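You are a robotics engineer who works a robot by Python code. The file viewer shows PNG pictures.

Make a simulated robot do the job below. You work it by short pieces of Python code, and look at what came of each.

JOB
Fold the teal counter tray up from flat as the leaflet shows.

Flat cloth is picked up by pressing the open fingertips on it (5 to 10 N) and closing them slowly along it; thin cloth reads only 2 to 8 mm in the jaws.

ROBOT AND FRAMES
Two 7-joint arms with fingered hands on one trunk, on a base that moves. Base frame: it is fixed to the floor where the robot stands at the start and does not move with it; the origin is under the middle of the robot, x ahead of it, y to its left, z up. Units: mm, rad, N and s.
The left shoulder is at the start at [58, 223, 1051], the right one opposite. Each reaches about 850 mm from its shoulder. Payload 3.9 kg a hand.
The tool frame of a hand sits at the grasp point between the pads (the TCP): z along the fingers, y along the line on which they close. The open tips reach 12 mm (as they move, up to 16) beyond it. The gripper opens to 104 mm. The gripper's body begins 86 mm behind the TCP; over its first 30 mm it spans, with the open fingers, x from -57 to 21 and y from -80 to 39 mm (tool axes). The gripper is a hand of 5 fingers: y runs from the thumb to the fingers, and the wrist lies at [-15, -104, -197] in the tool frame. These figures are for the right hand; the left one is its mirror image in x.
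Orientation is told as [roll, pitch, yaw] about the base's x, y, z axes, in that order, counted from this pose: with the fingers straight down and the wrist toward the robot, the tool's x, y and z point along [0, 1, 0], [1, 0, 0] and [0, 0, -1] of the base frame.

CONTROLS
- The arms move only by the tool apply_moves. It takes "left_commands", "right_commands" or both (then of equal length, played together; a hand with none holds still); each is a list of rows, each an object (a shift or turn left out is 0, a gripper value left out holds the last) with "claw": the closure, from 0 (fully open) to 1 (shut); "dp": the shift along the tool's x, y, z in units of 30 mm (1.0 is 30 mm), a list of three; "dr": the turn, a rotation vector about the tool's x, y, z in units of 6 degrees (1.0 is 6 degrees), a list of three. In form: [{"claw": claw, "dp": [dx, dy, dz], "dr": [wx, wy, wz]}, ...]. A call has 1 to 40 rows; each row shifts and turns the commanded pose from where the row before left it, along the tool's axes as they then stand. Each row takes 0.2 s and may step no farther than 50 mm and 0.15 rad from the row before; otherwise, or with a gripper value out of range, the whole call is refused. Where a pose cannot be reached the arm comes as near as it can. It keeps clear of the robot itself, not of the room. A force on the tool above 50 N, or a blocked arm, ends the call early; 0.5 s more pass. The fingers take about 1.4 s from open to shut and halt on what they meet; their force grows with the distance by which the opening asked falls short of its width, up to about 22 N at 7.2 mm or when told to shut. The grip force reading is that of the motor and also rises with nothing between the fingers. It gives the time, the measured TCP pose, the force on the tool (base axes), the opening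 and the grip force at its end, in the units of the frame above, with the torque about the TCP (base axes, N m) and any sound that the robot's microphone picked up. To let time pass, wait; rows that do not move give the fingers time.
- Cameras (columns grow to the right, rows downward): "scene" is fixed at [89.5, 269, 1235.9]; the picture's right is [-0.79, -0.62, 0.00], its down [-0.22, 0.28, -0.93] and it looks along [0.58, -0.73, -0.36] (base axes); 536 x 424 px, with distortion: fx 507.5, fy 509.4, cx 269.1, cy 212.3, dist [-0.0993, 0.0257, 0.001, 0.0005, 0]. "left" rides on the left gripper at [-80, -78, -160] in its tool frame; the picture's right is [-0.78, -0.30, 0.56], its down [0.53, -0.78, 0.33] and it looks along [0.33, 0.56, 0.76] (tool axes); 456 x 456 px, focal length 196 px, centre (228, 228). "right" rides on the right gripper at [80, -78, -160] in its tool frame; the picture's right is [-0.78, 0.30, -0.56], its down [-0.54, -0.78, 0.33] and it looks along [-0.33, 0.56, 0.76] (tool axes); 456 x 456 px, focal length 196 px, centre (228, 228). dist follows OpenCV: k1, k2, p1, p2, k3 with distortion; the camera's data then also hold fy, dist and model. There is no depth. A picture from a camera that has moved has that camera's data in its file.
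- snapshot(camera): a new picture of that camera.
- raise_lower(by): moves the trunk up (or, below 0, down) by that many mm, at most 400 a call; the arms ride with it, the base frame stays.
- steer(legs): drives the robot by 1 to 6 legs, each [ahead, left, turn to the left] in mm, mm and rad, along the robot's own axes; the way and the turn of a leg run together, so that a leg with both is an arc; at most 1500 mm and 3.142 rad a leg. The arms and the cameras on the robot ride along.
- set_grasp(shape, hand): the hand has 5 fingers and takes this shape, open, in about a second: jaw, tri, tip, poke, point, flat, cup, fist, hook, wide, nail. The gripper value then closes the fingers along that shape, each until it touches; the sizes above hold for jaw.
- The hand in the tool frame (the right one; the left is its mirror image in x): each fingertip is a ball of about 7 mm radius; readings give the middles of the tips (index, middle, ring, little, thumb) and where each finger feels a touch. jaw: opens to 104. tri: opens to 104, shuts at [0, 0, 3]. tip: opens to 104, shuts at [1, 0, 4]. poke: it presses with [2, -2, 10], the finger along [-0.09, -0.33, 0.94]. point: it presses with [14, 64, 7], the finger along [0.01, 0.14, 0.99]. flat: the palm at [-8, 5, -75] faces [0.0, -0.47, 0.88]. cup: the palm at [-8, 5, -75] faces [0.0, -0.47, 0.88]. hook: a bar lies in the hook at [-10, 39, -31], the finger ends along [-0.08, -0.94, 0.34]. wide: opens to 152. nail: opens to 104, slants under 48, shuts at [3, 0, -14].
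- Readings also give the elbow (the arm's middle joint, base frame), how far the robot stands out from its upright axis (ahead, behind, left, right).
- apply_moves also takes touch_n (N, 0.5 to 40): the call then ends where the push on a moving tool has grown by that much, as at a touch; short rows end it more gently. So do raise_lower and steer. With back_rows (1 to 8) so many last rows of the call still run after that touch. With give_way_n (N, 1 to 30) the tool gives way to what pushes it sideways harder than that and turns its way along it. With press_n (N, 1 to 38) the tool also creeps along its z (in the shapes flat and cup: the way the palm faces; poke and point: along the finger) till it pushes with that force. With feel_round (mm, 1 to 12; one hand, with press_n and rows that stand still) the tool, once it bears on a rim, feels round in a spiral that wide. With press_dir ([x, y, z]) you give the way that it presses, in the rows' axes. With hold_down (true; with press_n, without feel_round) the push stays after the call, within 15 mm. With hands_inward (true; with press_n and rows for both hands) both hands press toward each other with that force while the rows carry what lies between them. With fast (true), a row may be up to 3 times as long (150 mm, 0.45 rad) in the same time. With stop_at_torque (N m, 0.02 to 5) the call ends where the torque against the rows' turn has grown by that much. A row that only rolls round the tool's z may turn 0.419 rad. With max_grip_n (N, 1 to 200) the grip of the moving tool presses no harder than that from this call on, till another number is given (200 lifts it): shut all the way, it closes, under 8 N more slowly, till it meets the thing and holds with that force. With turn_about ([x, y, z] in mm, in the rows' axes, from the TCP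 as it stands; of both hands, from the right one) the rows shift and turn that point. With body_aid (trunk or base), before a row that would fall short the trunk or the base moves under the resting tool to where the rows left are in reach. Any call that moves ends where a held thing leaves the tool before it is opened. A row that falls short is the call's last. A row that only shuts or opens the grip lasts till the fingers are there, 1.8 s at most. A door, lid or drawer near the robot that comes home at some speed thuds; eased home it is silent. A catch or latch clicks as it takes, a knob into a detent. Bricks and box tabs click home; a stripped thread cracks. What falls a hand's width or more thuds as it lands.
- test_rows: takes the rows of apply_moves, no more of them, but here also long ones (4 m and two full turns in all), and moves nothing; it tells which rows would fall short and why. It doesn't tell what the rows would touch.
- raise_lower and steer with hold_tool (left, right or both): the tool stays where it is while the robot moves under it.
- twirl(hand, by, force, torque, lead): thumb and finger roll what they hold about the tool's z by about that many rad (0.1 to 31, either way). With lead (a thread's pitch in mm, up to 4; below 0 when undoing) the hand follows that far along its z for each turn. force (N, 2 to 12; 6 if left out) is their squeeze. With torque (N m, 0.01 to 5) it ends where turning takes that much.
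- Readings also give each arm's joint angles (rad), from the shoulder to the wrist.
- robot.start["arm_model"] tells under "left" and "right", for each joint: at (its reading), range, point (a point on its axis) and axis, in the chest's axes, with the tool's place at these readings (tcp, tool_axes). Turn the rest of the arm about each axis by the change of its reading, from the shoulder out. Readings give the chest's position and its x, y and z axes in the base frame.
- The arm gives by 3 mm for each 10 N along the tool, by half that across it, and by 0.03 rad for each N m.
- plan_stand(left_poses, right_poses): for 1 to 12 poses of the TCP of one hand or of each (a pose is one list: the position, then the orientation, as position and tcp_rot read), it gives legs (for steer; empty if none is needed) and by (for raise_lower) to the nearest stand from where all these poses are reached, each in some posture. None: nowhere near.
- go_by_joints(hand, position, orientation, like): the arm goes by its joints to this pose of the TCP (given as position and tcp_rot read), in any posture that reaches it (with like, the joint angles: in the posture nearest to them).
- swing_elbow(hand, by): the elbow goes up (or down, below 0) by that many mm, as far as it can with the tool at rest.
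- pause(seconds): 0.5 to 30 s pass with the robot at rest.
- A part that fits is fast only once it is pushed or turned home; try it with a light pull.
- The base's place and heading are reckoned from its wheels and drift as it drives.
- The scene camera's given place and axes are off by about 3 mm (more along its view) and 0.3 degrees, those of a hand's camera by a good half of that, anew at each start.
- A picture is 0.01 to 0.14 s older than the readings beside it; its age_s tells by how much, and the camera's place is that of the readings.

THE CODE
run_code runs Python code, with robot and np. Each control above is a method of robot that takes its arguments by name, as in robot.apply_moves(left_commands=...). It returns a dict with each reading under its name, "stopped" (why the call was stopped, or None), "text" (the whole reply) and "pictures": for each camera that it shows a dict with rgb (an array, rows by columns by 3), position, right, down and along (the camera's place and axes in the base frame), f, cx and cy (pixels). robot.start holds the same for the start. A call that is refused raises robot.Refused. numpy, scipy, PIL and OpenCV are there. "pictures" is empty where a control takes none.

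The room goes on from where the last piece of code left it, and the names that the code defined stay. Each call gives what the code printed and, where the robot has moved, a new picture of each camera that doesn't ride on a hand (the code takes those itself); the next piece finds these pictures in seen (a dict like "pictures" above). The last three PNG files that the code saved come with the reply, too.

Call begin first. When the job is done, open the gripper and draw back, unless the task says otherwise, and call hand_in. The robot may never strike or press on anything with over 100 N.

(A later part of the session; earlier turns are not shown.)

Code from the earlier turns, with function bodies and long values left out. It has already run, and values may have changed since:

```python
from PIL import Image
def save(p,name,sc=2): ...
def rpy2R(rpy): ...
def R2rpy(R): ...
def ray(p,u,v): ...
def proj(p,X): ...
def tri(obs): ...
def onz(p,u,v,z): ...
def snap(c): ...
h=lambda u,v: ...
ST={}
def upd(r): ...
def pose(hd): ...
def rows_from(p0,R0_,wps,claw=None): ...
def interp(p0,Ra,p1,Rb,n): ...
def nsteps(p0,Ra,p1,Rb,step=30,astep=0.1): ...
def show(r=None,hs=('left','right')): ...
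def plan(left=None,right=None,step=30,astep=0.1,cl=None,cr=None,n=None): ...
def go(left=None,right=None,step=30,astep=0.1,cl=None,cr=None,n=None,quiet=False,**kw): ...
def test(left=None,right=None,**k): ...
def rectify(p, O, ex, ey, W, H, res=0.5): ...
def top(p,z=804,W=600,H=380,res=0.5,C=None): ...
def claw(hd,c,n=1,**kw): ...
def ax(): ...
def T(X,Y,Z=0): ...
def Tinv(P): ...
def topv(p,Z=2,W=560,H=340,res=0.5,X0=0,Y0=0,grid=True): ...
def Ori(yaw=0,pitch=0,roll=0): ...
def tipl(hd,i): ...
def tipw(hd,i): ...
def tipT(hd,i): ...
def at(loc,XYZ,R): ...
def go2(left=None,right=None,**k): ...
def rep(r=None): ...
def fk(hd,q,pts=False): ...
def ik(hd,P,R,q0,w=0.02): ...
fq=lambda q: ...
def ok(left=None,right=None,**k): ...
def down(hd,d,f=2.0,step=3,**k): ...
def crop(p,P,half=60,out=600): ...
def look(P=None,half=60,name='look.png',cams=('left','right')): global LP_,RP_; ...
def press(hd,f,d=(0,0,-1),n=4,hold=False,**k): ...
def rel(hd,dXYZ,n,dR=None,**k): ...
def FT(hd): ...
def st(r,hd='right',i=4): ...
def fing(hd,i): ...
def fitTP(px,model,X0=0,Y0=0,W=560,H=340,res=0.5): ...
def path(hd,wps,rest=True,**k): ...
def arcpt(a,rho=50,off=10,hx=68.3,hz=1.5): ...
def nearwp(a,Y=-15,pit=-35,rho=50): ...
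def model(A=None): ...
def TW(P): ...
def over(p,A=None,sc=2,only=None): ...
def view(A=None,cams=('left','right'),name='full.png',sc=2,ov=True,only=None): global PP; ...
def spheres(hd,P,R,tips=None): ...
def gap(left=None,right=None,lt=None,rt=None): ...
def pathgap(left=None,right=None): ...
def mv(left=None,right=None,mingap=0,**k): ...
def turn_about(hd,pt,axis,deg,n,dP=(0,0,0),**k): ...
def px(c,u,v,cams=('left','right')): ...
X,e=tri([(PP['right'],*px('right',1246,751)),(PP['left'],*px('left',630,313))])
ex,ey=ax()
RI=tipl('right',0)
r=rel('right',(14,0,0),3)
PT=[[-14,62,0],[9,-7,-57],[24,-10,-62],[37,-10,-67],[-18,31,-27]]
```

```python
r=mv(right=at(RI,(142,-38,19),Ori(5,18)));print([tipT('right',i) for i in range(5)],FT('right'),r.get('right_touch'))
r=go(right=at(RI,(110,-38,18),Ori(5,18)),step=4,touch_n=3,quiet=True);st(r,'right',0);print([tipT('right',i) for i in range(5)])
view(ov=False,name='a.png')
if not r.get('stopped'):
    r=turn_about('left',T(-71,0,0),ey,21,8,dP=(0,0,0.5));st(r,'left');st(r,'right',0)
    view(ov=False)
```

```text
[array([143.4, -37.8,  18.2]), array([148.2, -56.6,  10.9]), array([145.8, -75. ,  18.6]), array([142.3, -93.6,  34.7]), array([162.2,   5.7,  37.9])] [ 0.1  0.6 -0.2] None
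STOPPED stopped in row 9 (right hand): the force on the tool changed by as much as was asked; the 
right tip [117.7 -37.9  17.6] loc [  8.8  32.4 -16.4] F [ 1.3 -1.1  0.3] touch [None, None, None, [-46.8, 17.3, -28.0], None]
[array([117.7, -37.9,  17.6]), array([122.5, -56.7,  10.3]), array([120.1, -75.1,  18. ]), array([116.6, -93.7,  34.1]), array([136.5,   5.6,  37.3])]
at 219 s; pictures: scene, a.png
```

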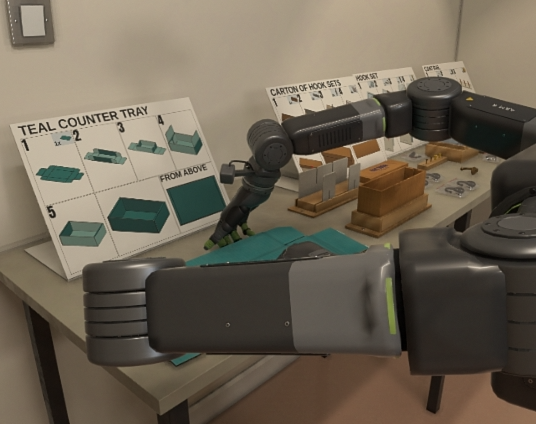

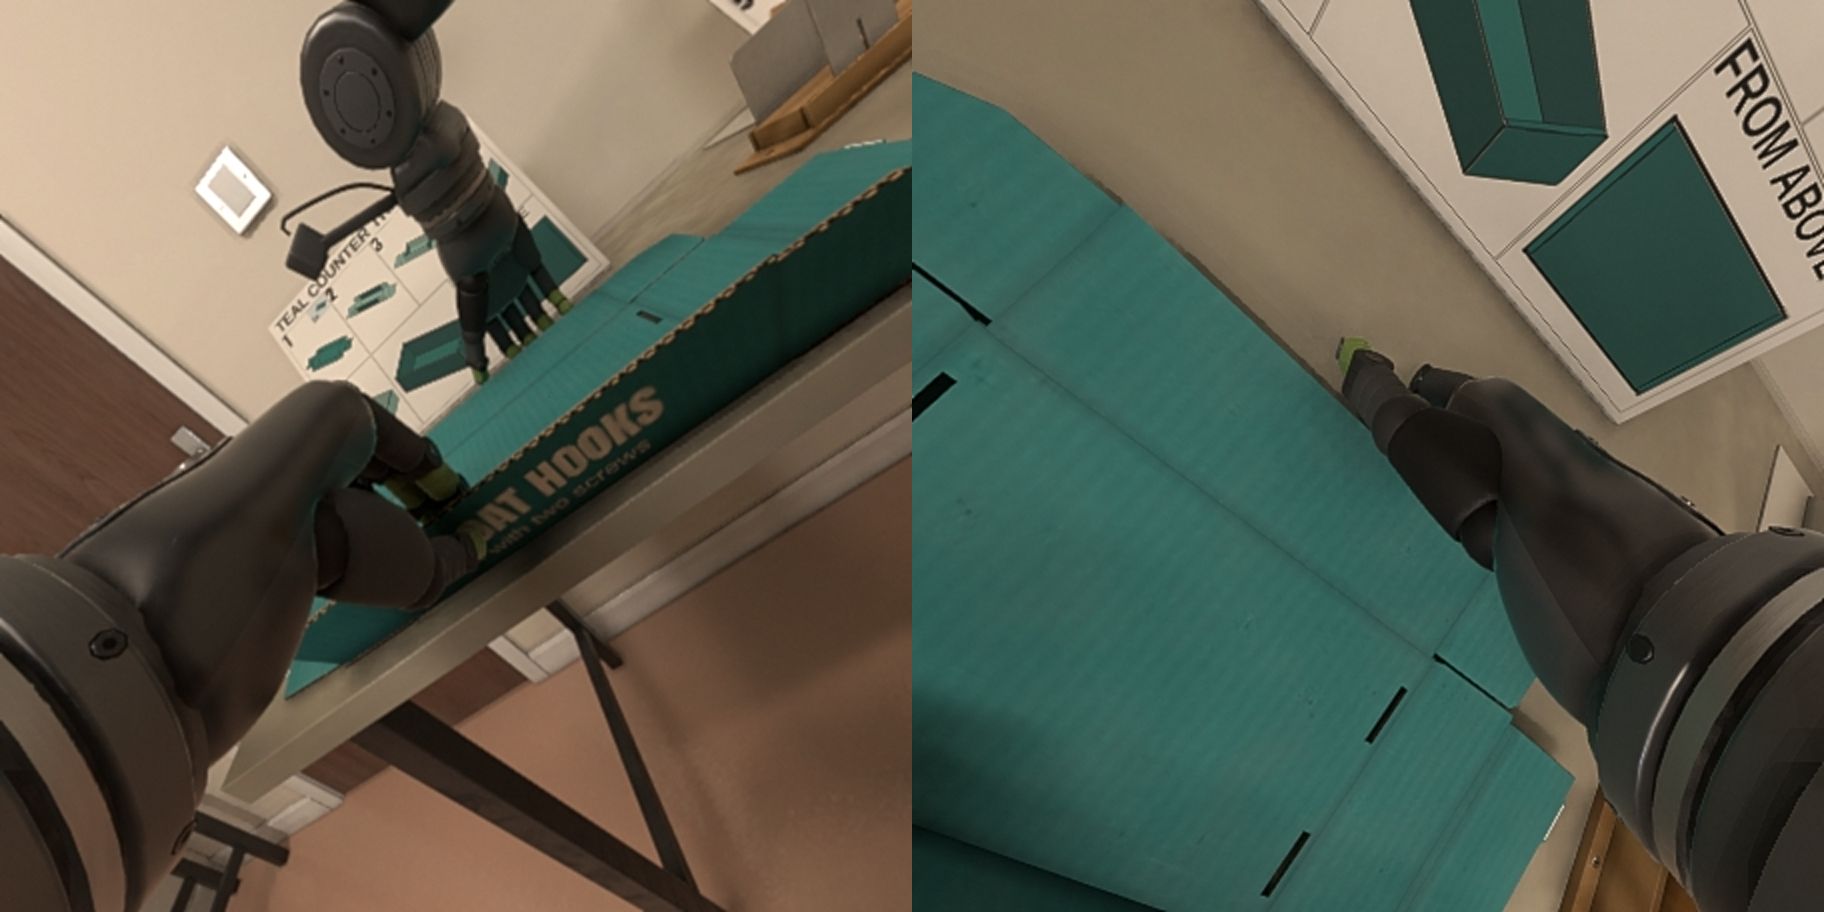

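```python
r=rel('right',(16,0,2),3)
r=turn_about('left',T(-74,0,0),ey,-4,3,dP=(0,0,0.3));st(r,'left')
RH=Ori(10,15,12)
r=mv(right=at(RI,(137,-38,22),RH));print([tipT('right',i) for i in range(5)],FT('right'),r.get('right_touch'))
r=go(right=at(RI,(109,-38,21),RH),step=4,touch_n=3,quiet=True);st(r,'right',0);print([tipT('right',i) for i in range(5)])
view(ov=False,name='a.png')
if not r.get('stopped'):
    r=turn_about('left',T(-72,0,0),ey,22,8,dP=(0,0,0.5));st(r,'left');st(r,'right',0)
    view(ov=False)
```

```text
left tip [-106.3   46.2   34. ] loc [ 0.6 -7.5  3.3] F [-0.5 -1.   0.6] touch [[-5.8, 1.9, 2.9], [9.9, -0.4, 2.9], [27.0, -1.2, -1.5], [42.4, -1.6, -12.9], [0.7, -2.1, 3.3]]
[array([137.3, -38.5,  22.7]), array([142.8, -55.2,  11.8]), array([140.6, -74.8,  15.3]), array([137.2, -96.5,  27. ]), array([154.2,   0.3,  51.9])] [ 0.5  0.1 -0.3] None
right tip [111.1 -37.7  20.8] loc [  8.8  32.4 -16.4] F [ 0.1 -0.5 -0.8] touch None
[array([111.1, -37.7,  20.8]), array([116.5, -54.5,   9.9]), array([114.5, -74.1,  13.6]), array([111.1, -95.7,  25.4]), array([128.2,   1.2,  49.6])]
left tip [-89.7  47.   43.1] loc [ 0.6 -7.5  3.3] F [ 0.1 -0.1 -0.5] touch [[-7.6, 1.7, 4.2], [10.7, -0.1, 4.5], [25.8, -2.4, 0.7], None, [0.1, -2.1, 2.7]]
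right tip [111.3 -37.6  20.5] loc [  8.8  32.4 -16.4] F [0.4 0.9 0.4] touch None
at 227 s; pictures: scene, a.png, full.png
```

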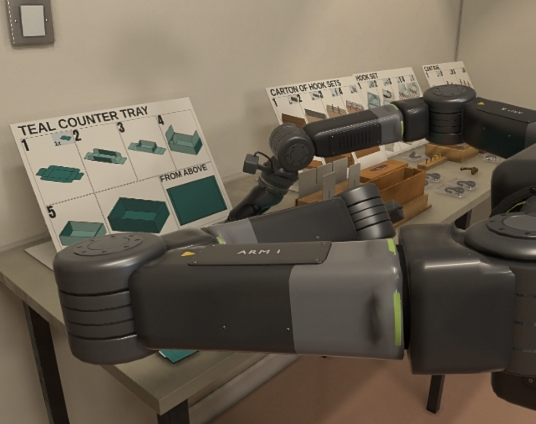

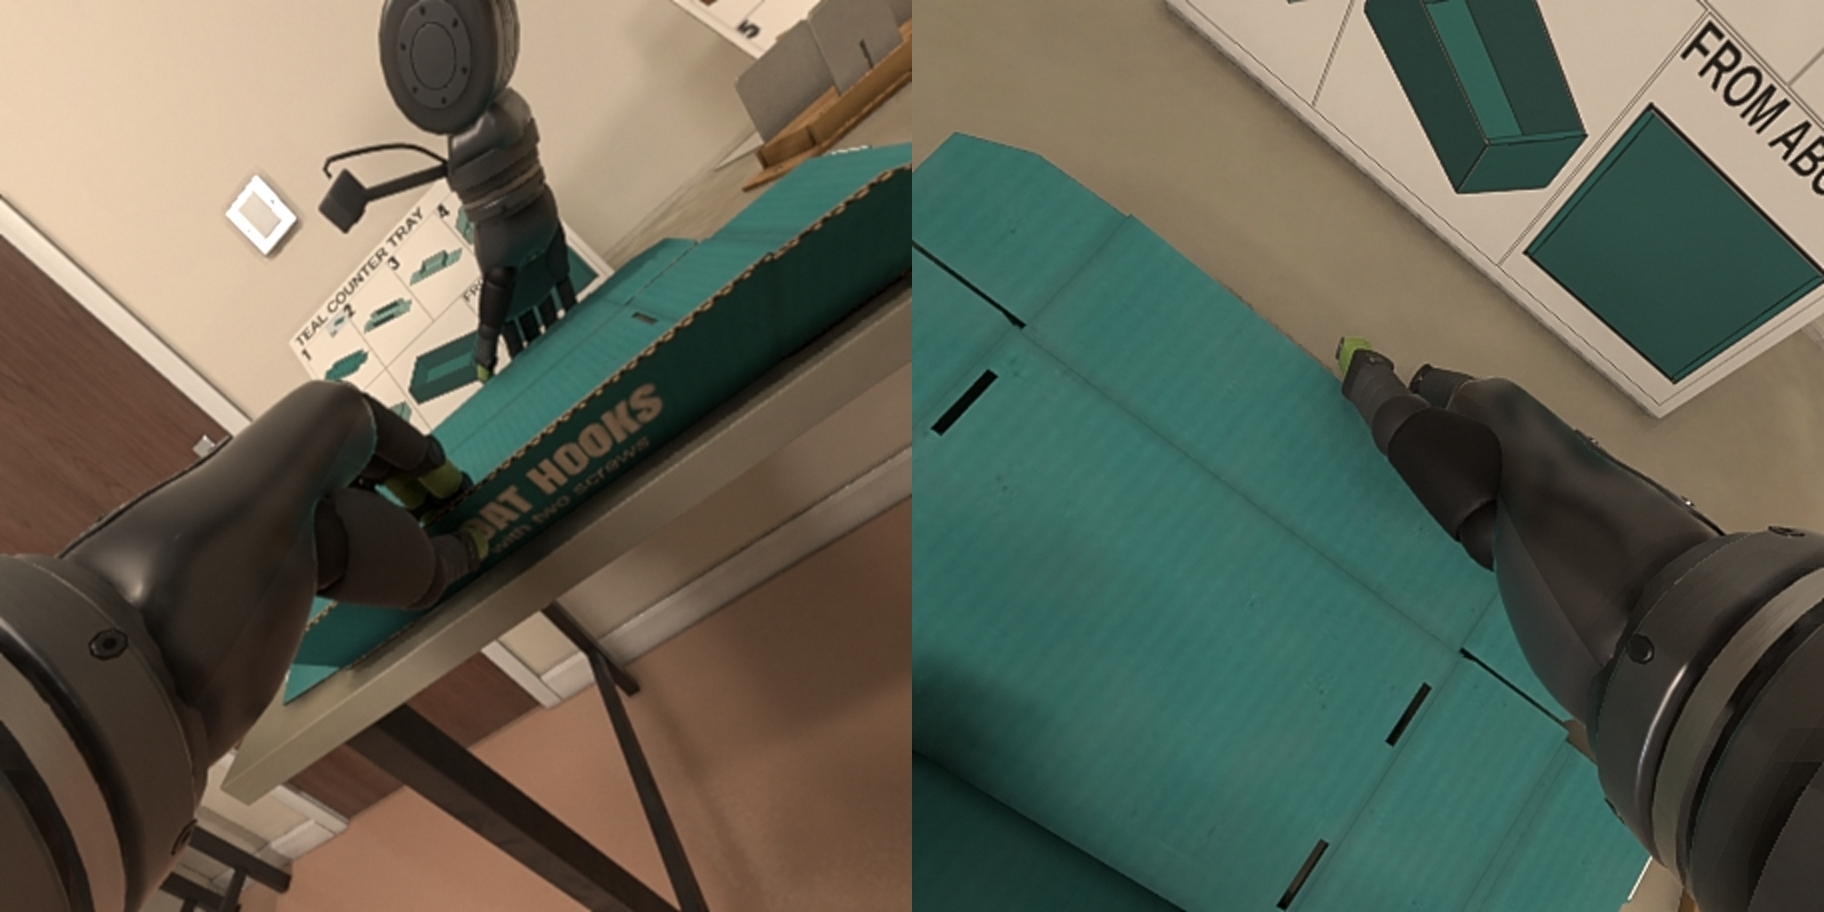

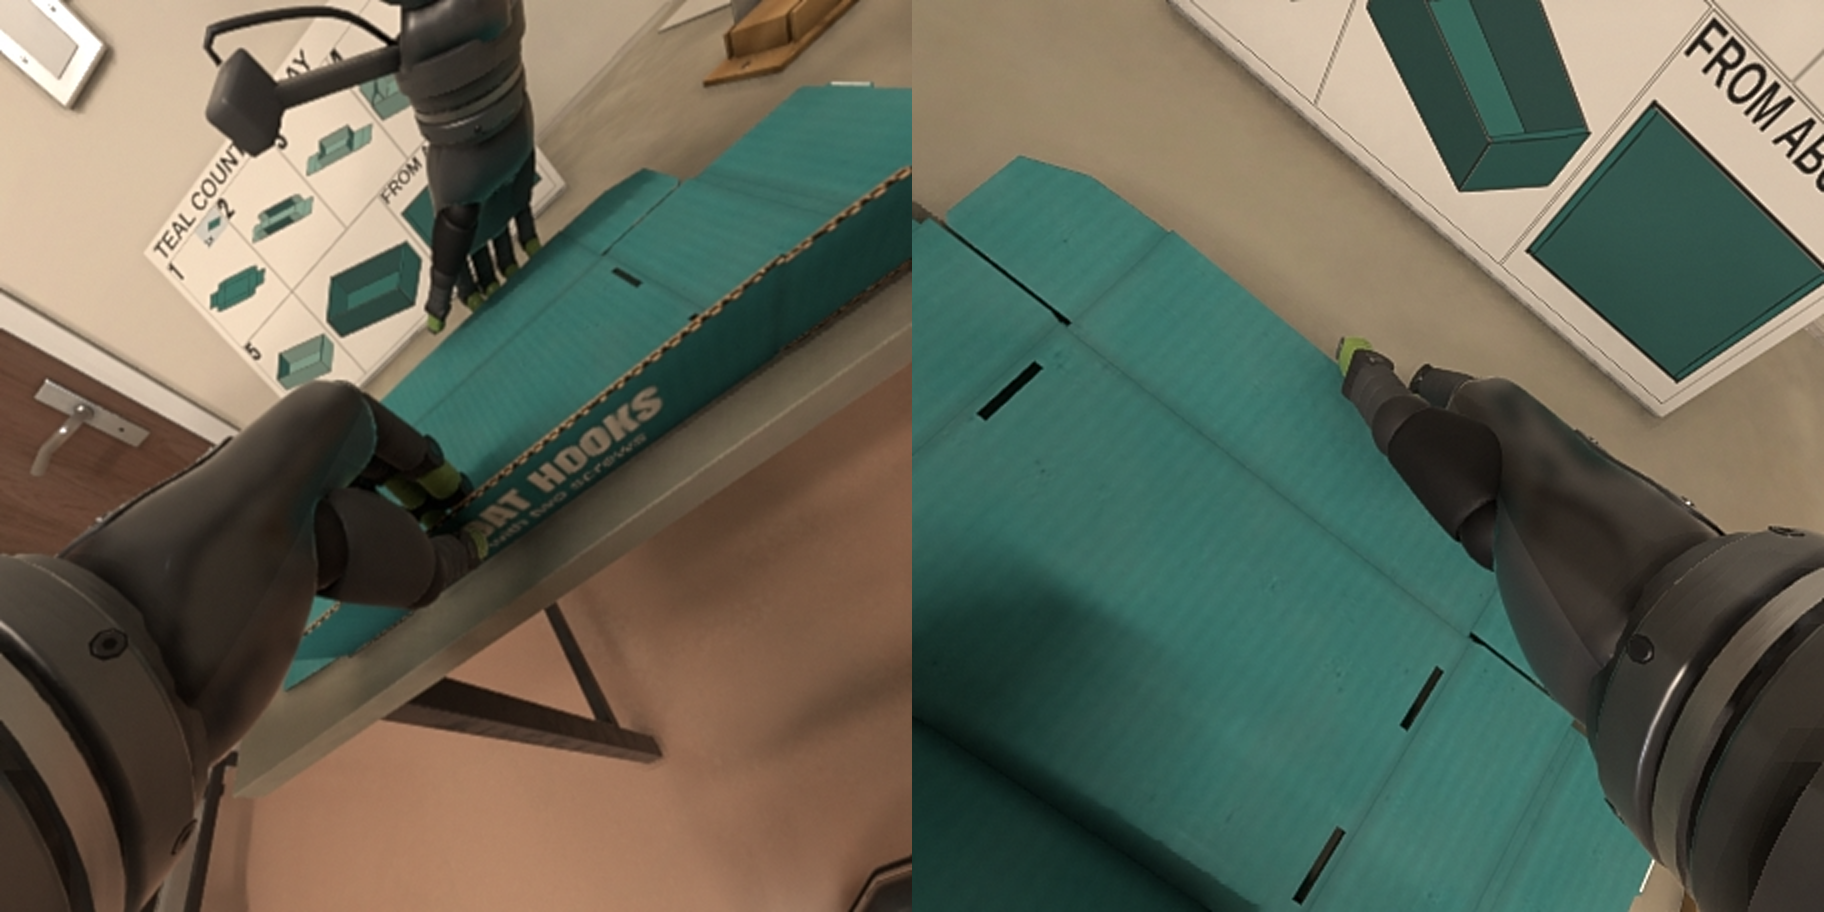

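```python
r=rel('right',(-3,0,0),2)
r=claw('left',0.62,3,max_grip_n=200)
r=rel('left',(-8,0,70),5)
upd(robot.set_grasp(shape='point',hand='left'));LP=tipl('left',0);print(ST['left_fingertips'])
r=mv(left=at(LP,(30,25,105),Ori(-30,5)))
r=mv(left=at(LP,(30,25,40),Ori(-30,5)),step=15);print(gap())
view(ov=False,name='a.png')
r=rel('left',(0,0,-20),10,rest=1);st(r,'left',0);st(r,'right',0)
r=press('left',14,n=10,hold=True);st(r,'left',0);st(r,'right',0)
view(dict(F=30))
```

```text
[[-12.8, 59.9, 1.7], [9.8, -8.3, -52.6], [25.1, -10.7, -58.5], [37.3, -10.1, -62.5], [-17.8, 32.6, -26.8]]
Traceback (most recent call last):
  File "code41", line 6, in <module>
    r=mv(left=at(LP,(30,25,105),Ori(-30,5)))
  File "code33", line 11, in mv
    if g[0]<mingap and g[0]<gap()[0]-1: raise RuntimeError(f'hands too close {g}')
                                        ^^^^^^^^^^^^^^^^^^^^^^^^^^^^^^^^^^^^^^^^^^
RuntimeError: hands too close (np.float64(-2.4), 0, 9)
at 233 s; pictures: scene
```

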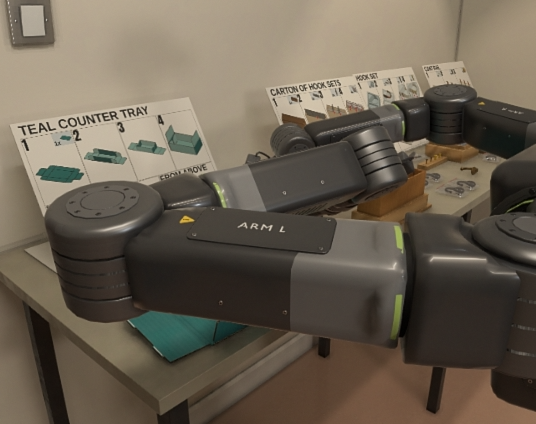

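```python
rep()
r=mv(left=at(LP,(-10,40,85),Ori(-30,5)));print(gap())
r=mv(left=at(LP,(28,30,38),Ori(-30,5)),step=15);print(gap())
view(ov=False,name='a.png')
r=rel('left',(0,0,-18),10,rest=1);st(r,'left',0);st(r,'right',0)
r=press('left',14,n=10,hold=True);st(r,'left',0);st(r,'right',0)
view(dict(F=30))
```

```text
left idx [-36.8  23.9 131.8] thb [-71.   23.3 152. ] F [-0.4 -0.3 -0.4] w 0.2 {}
  right idx [106.2 -35.8  20.4] thb [123.4   3.2  49.1] F [ 0.9  0.1 -0.5] w 40.1 {}
(np.float64(31.1), 4, 9)
(np.float64(30.6), 4, 9)
left tip [32.9 26.2 22.4] loc [-13.4  65.1  -0.8] F [ 0.4 -0.2  2.1] touch [[-10.7, 71.9, 4.5], None, None, None, None]
right tip [105.5 -38.4  19.6] loc [  7.6  33.2 -16. ] F [ 0.7 -0.2 -1.4] touch [[12.1, 44.6, -30.6], None, None, [-45.3, 18.9, -34.8], None]
left tip [33.  25.6 11.6] loc [-14.3  63.3   0.2] F [ 1.2  0.5 10.4] touch [[-16.1, 67.7, 4.3], None, None, None, None]
right tip [105.9 -37.   18.4] loc [  9.2  33.7 -16.2] F [ 0.1  0.6 -6.8] touch [[10.4, 30.2, -20.7], [-14.7, 41.2, -3.9], None, [-45.6, 18.4, -33.1], None]
at 242 s; pictures: scene, a.png, full.png
```

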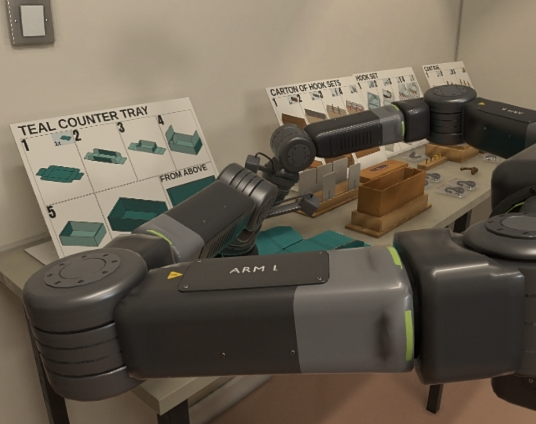

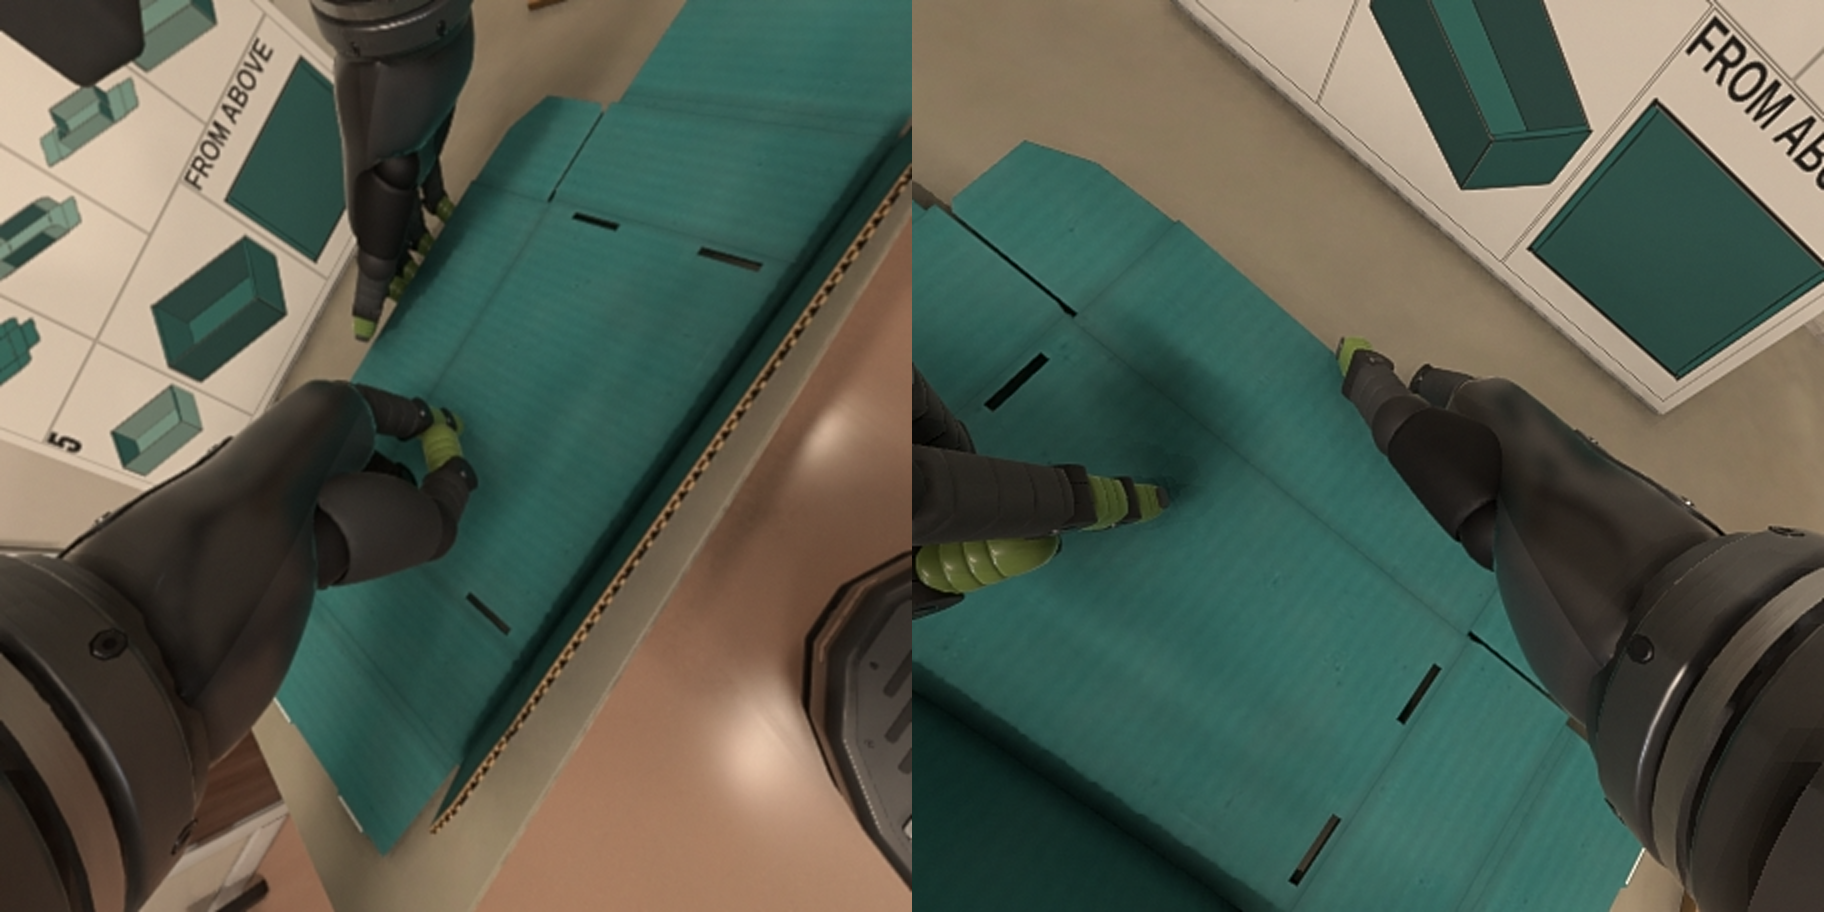

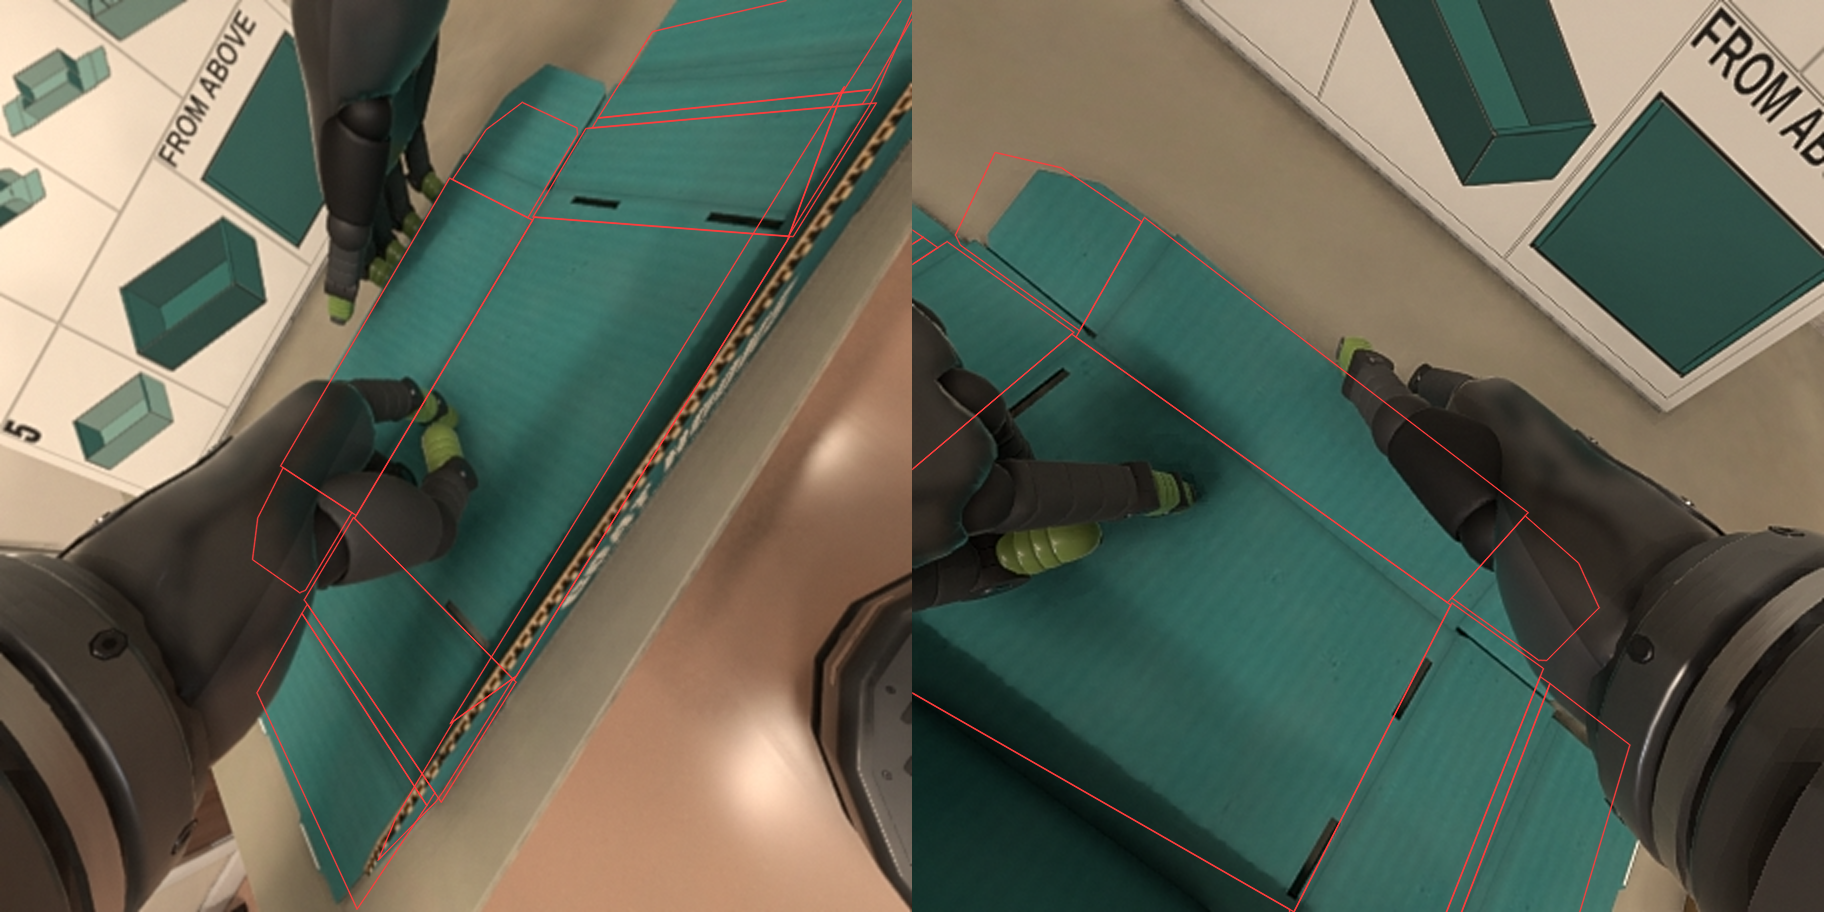

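```python
r=press('left',20,n=10,hold=True);st(r,'left',0)
def farwp(a,Y=-38,rho=47,hx=65,R=None):
    x,z=arcpt(a,rho,7.5,hx);return at(RI,(x,Y,z),RH if R is None else R)
for a0,a1 in((34,50),(53,70),(73,88)):
    r=path('right',[farwp(a) for a in np.linspace(a0,a1,6)]);print(a1,end=' ');st(r,'right',0);print('      L',FT('left'),tipT('left',0),gap())
view(dict(F=88))
```

```text
left tip [33.3 23.7  8.6] loc [-14.8  63.   -1.8] F [ 0.3  1.4 17.8] touch [[-13.4, 68.3, 4.0], None, None, None, None]
50 right tip [101.5 -37.4  33.3] loc [  9.2  32.4 -15.9] F [ 0.8  0.4 -5.1] touch [[9.5, 28.5, -18.8], None, None, [-46.1, 17.9, -33.4], None]
      L [-0.9  2.2 21. ] [32.9 25.4  8.7] (np.float64(67.4), 4, 9)
70 right tip [ 90.2 -38.4  41.9] loc [  7.5  33.2 -17.1] F [ 2.8  0.2 -3.8] touch [[9.2, 28.1, -18.1], None, None, [-45.4, 16.3, -31.2], None]
      L [-2.1  2.6 21.4] [32.5 25.4  8.6] (np.float64(60.2), 0, 15)
88 right tip [ 76.5 -38.2  47. ] loc [  8.2  34.4 -15.6] F [ 4.6  0.6 -2.4] touch [[10.0, 28.5, -12.5], None, None, None, None]
      L [-3.1  1.9 19.9] [33.5 25.7  8.4] (np.float64(47.4), 0, 15)
at 252 s; pictures: scene, full.png
```

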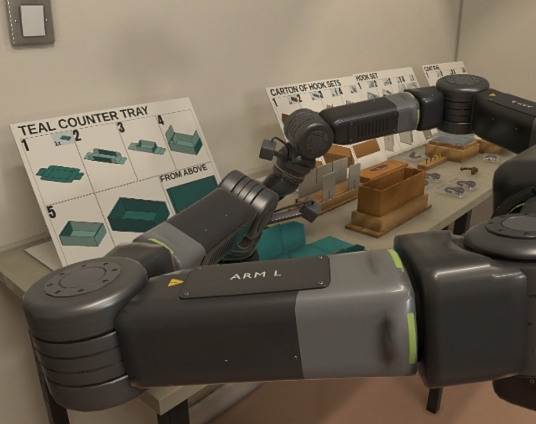

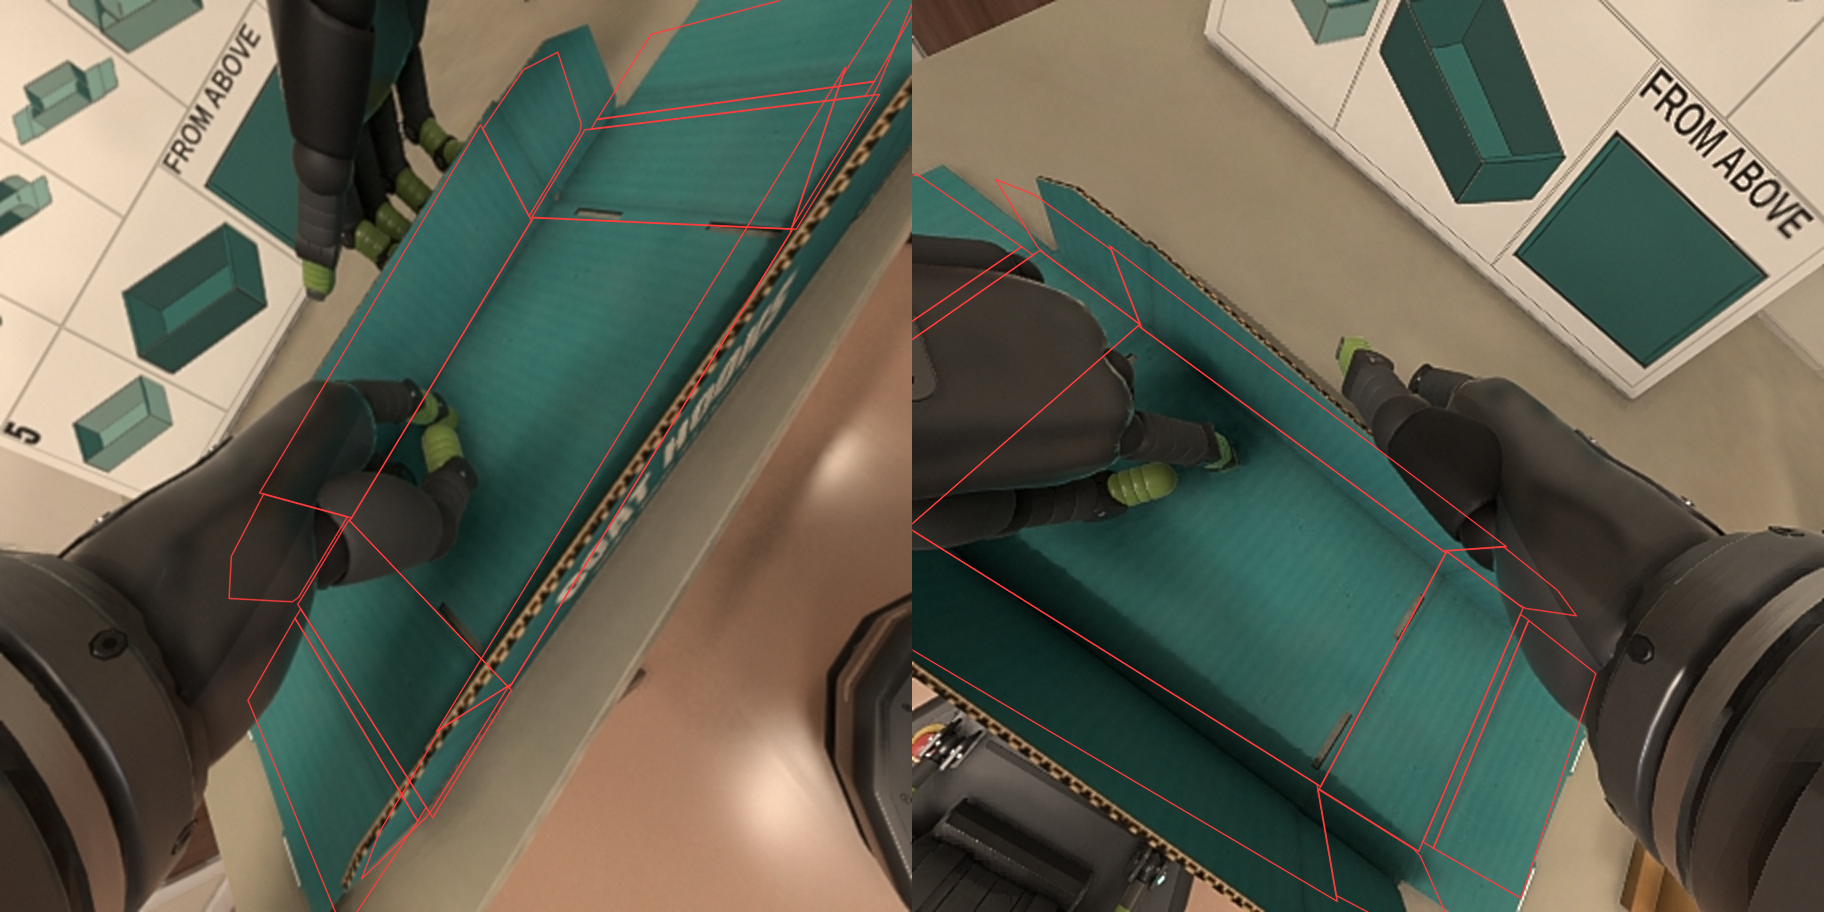

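```python
r=path('right',[farwp(a) for a in np.linspace(80,36,8)]);st(r,'right',0)
r=rel('left',(0,0,14),3)
LP=tipl('left',0)
r=mv(left=at(LP,(-12,22,18),Ori(-35,6)))
r=press('left',20,n=14,hold=True);st(r,'left',0)
view(dict(F=45))
Image.fromarray(topv(PP['right'],Z=4)).save('a.png')
```

```text
right tip [108.  -39.2  26.1] loc [  7.4  32.7 -16.7] F [ 0.1 -0.4 -0.1] touch None
left tip [-5.8 15.9  8.7] loc [-13.9  62.9   0.4] F [-4.7  3.2 19. ] touch [[-12.6, 67.6, 4.4], None, None, None, None]
at 260 s; pictures: scene, full.png, a.png
```

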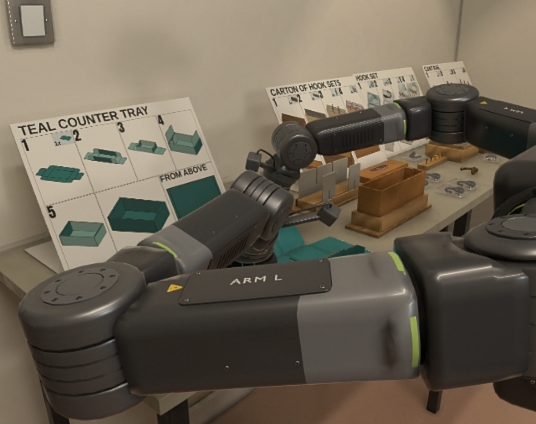

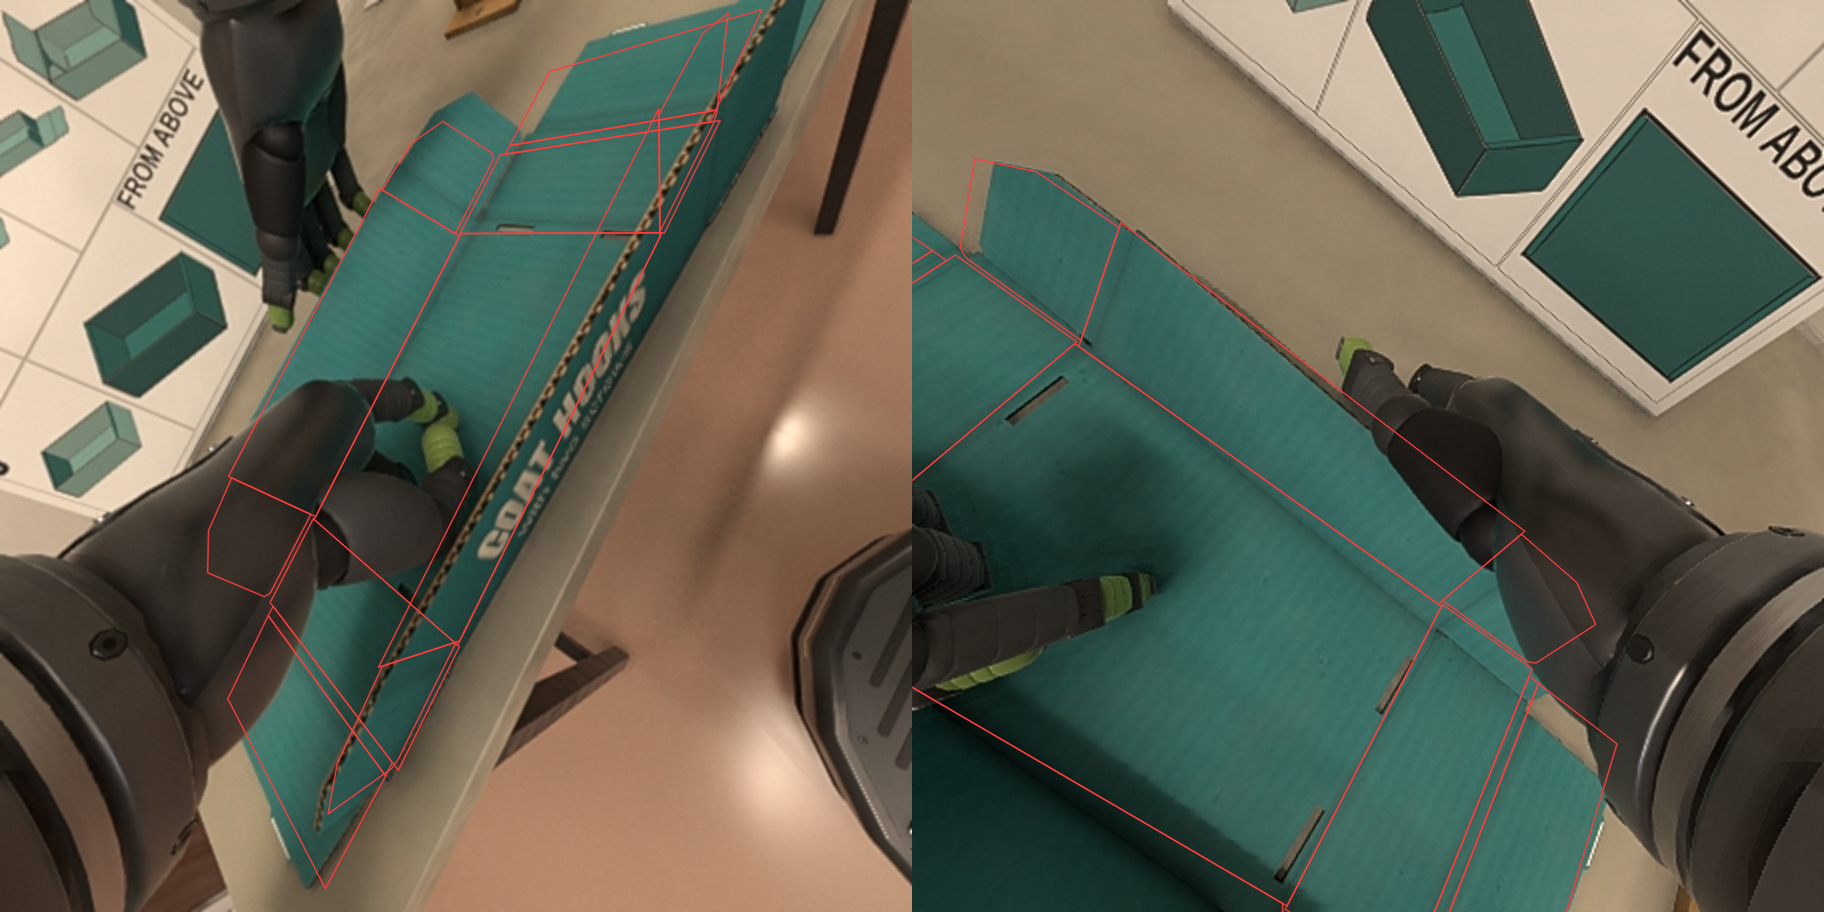

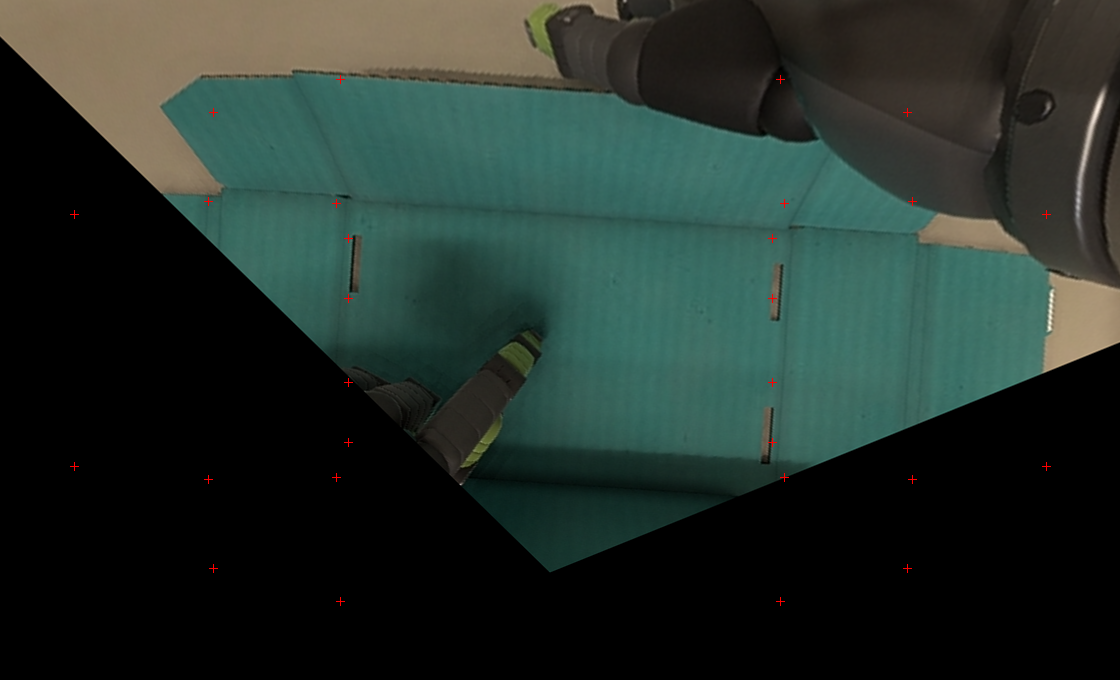

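```python
fitTP([(355.5,264),(777.5,292),(767.5,435)],[(36,106),(36,-106),(-36,-106)])
RH=Ori(12,12,10)
def farwp(a,Y=-38,rho=50,hx=68.3,R=None):
    x,z=arcpt(a,rho,7.5+np.clip((a-100)/30,0,1)*2.5,hx);return at(RI,(x,Y,z),RH if R is None else R)
print([gap(None,farwp(a)) for a in(60,90,110,130)],tipT('left',0))
r=mv(right=farwp(38))
r=path('right',[farwp(a) for a in np.linspace(42,105,14)]);st(r,'right',0);print('      L',FT('left'),tipT('left',0),gap())
r=path('right',[farwp(a) for a in np.linspace(108,129,7)]);st(r,'right',0);print('      L',FT('left'),tipT('left',0),gap())
view(dict(F=129),name='a.png')
r=path('right',[farwp(a) for a in np.linspace(125,72,12)]);st(r,'right',0)
view(dict(F=86))
```

```text
shift [-4.8 -0.7] rot deg -3.8 res [0.5 0.1 0.4]
[(np.float64(64.4), 4, 9), (np.float64(66.4), 5, 9), (np.float64(53.4), 1, 15), (np.float64(42.3), 1, 15)] [-2.  16.5  8.7]
right tip [ 67.7 -39.3  51.8] loc [  8.   34.4 -16.1] F [ 4.2  1.1 -1.4] touch [[10.8, 30.0, -9.2], None, None, None, None]
      L [-6.1  4.7 19.7] [-2.2 15.9  8.2] (np.float64(60.2), 1, 15)
right tip [ 42.4 -38.1  49.7] loc [  8.5  31.5 -17.3] F [ 4.2 -0.7  1.8] touch [[11.9, 28.7, -10.7], [-5.7, 32.9, -3.2], None, None, None]
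      L [-5.   1.5 19.4] [-1.5 15.1  7.4] (np.float64(39.5), 1, 15)
right tip [ 91.3 -38.2  43.2] loc [  8.2  32.9 -16.1] F [ 0.4 -0.  -0.1] touch None
at 272 s; pictures: scene, a.png, full.png
```

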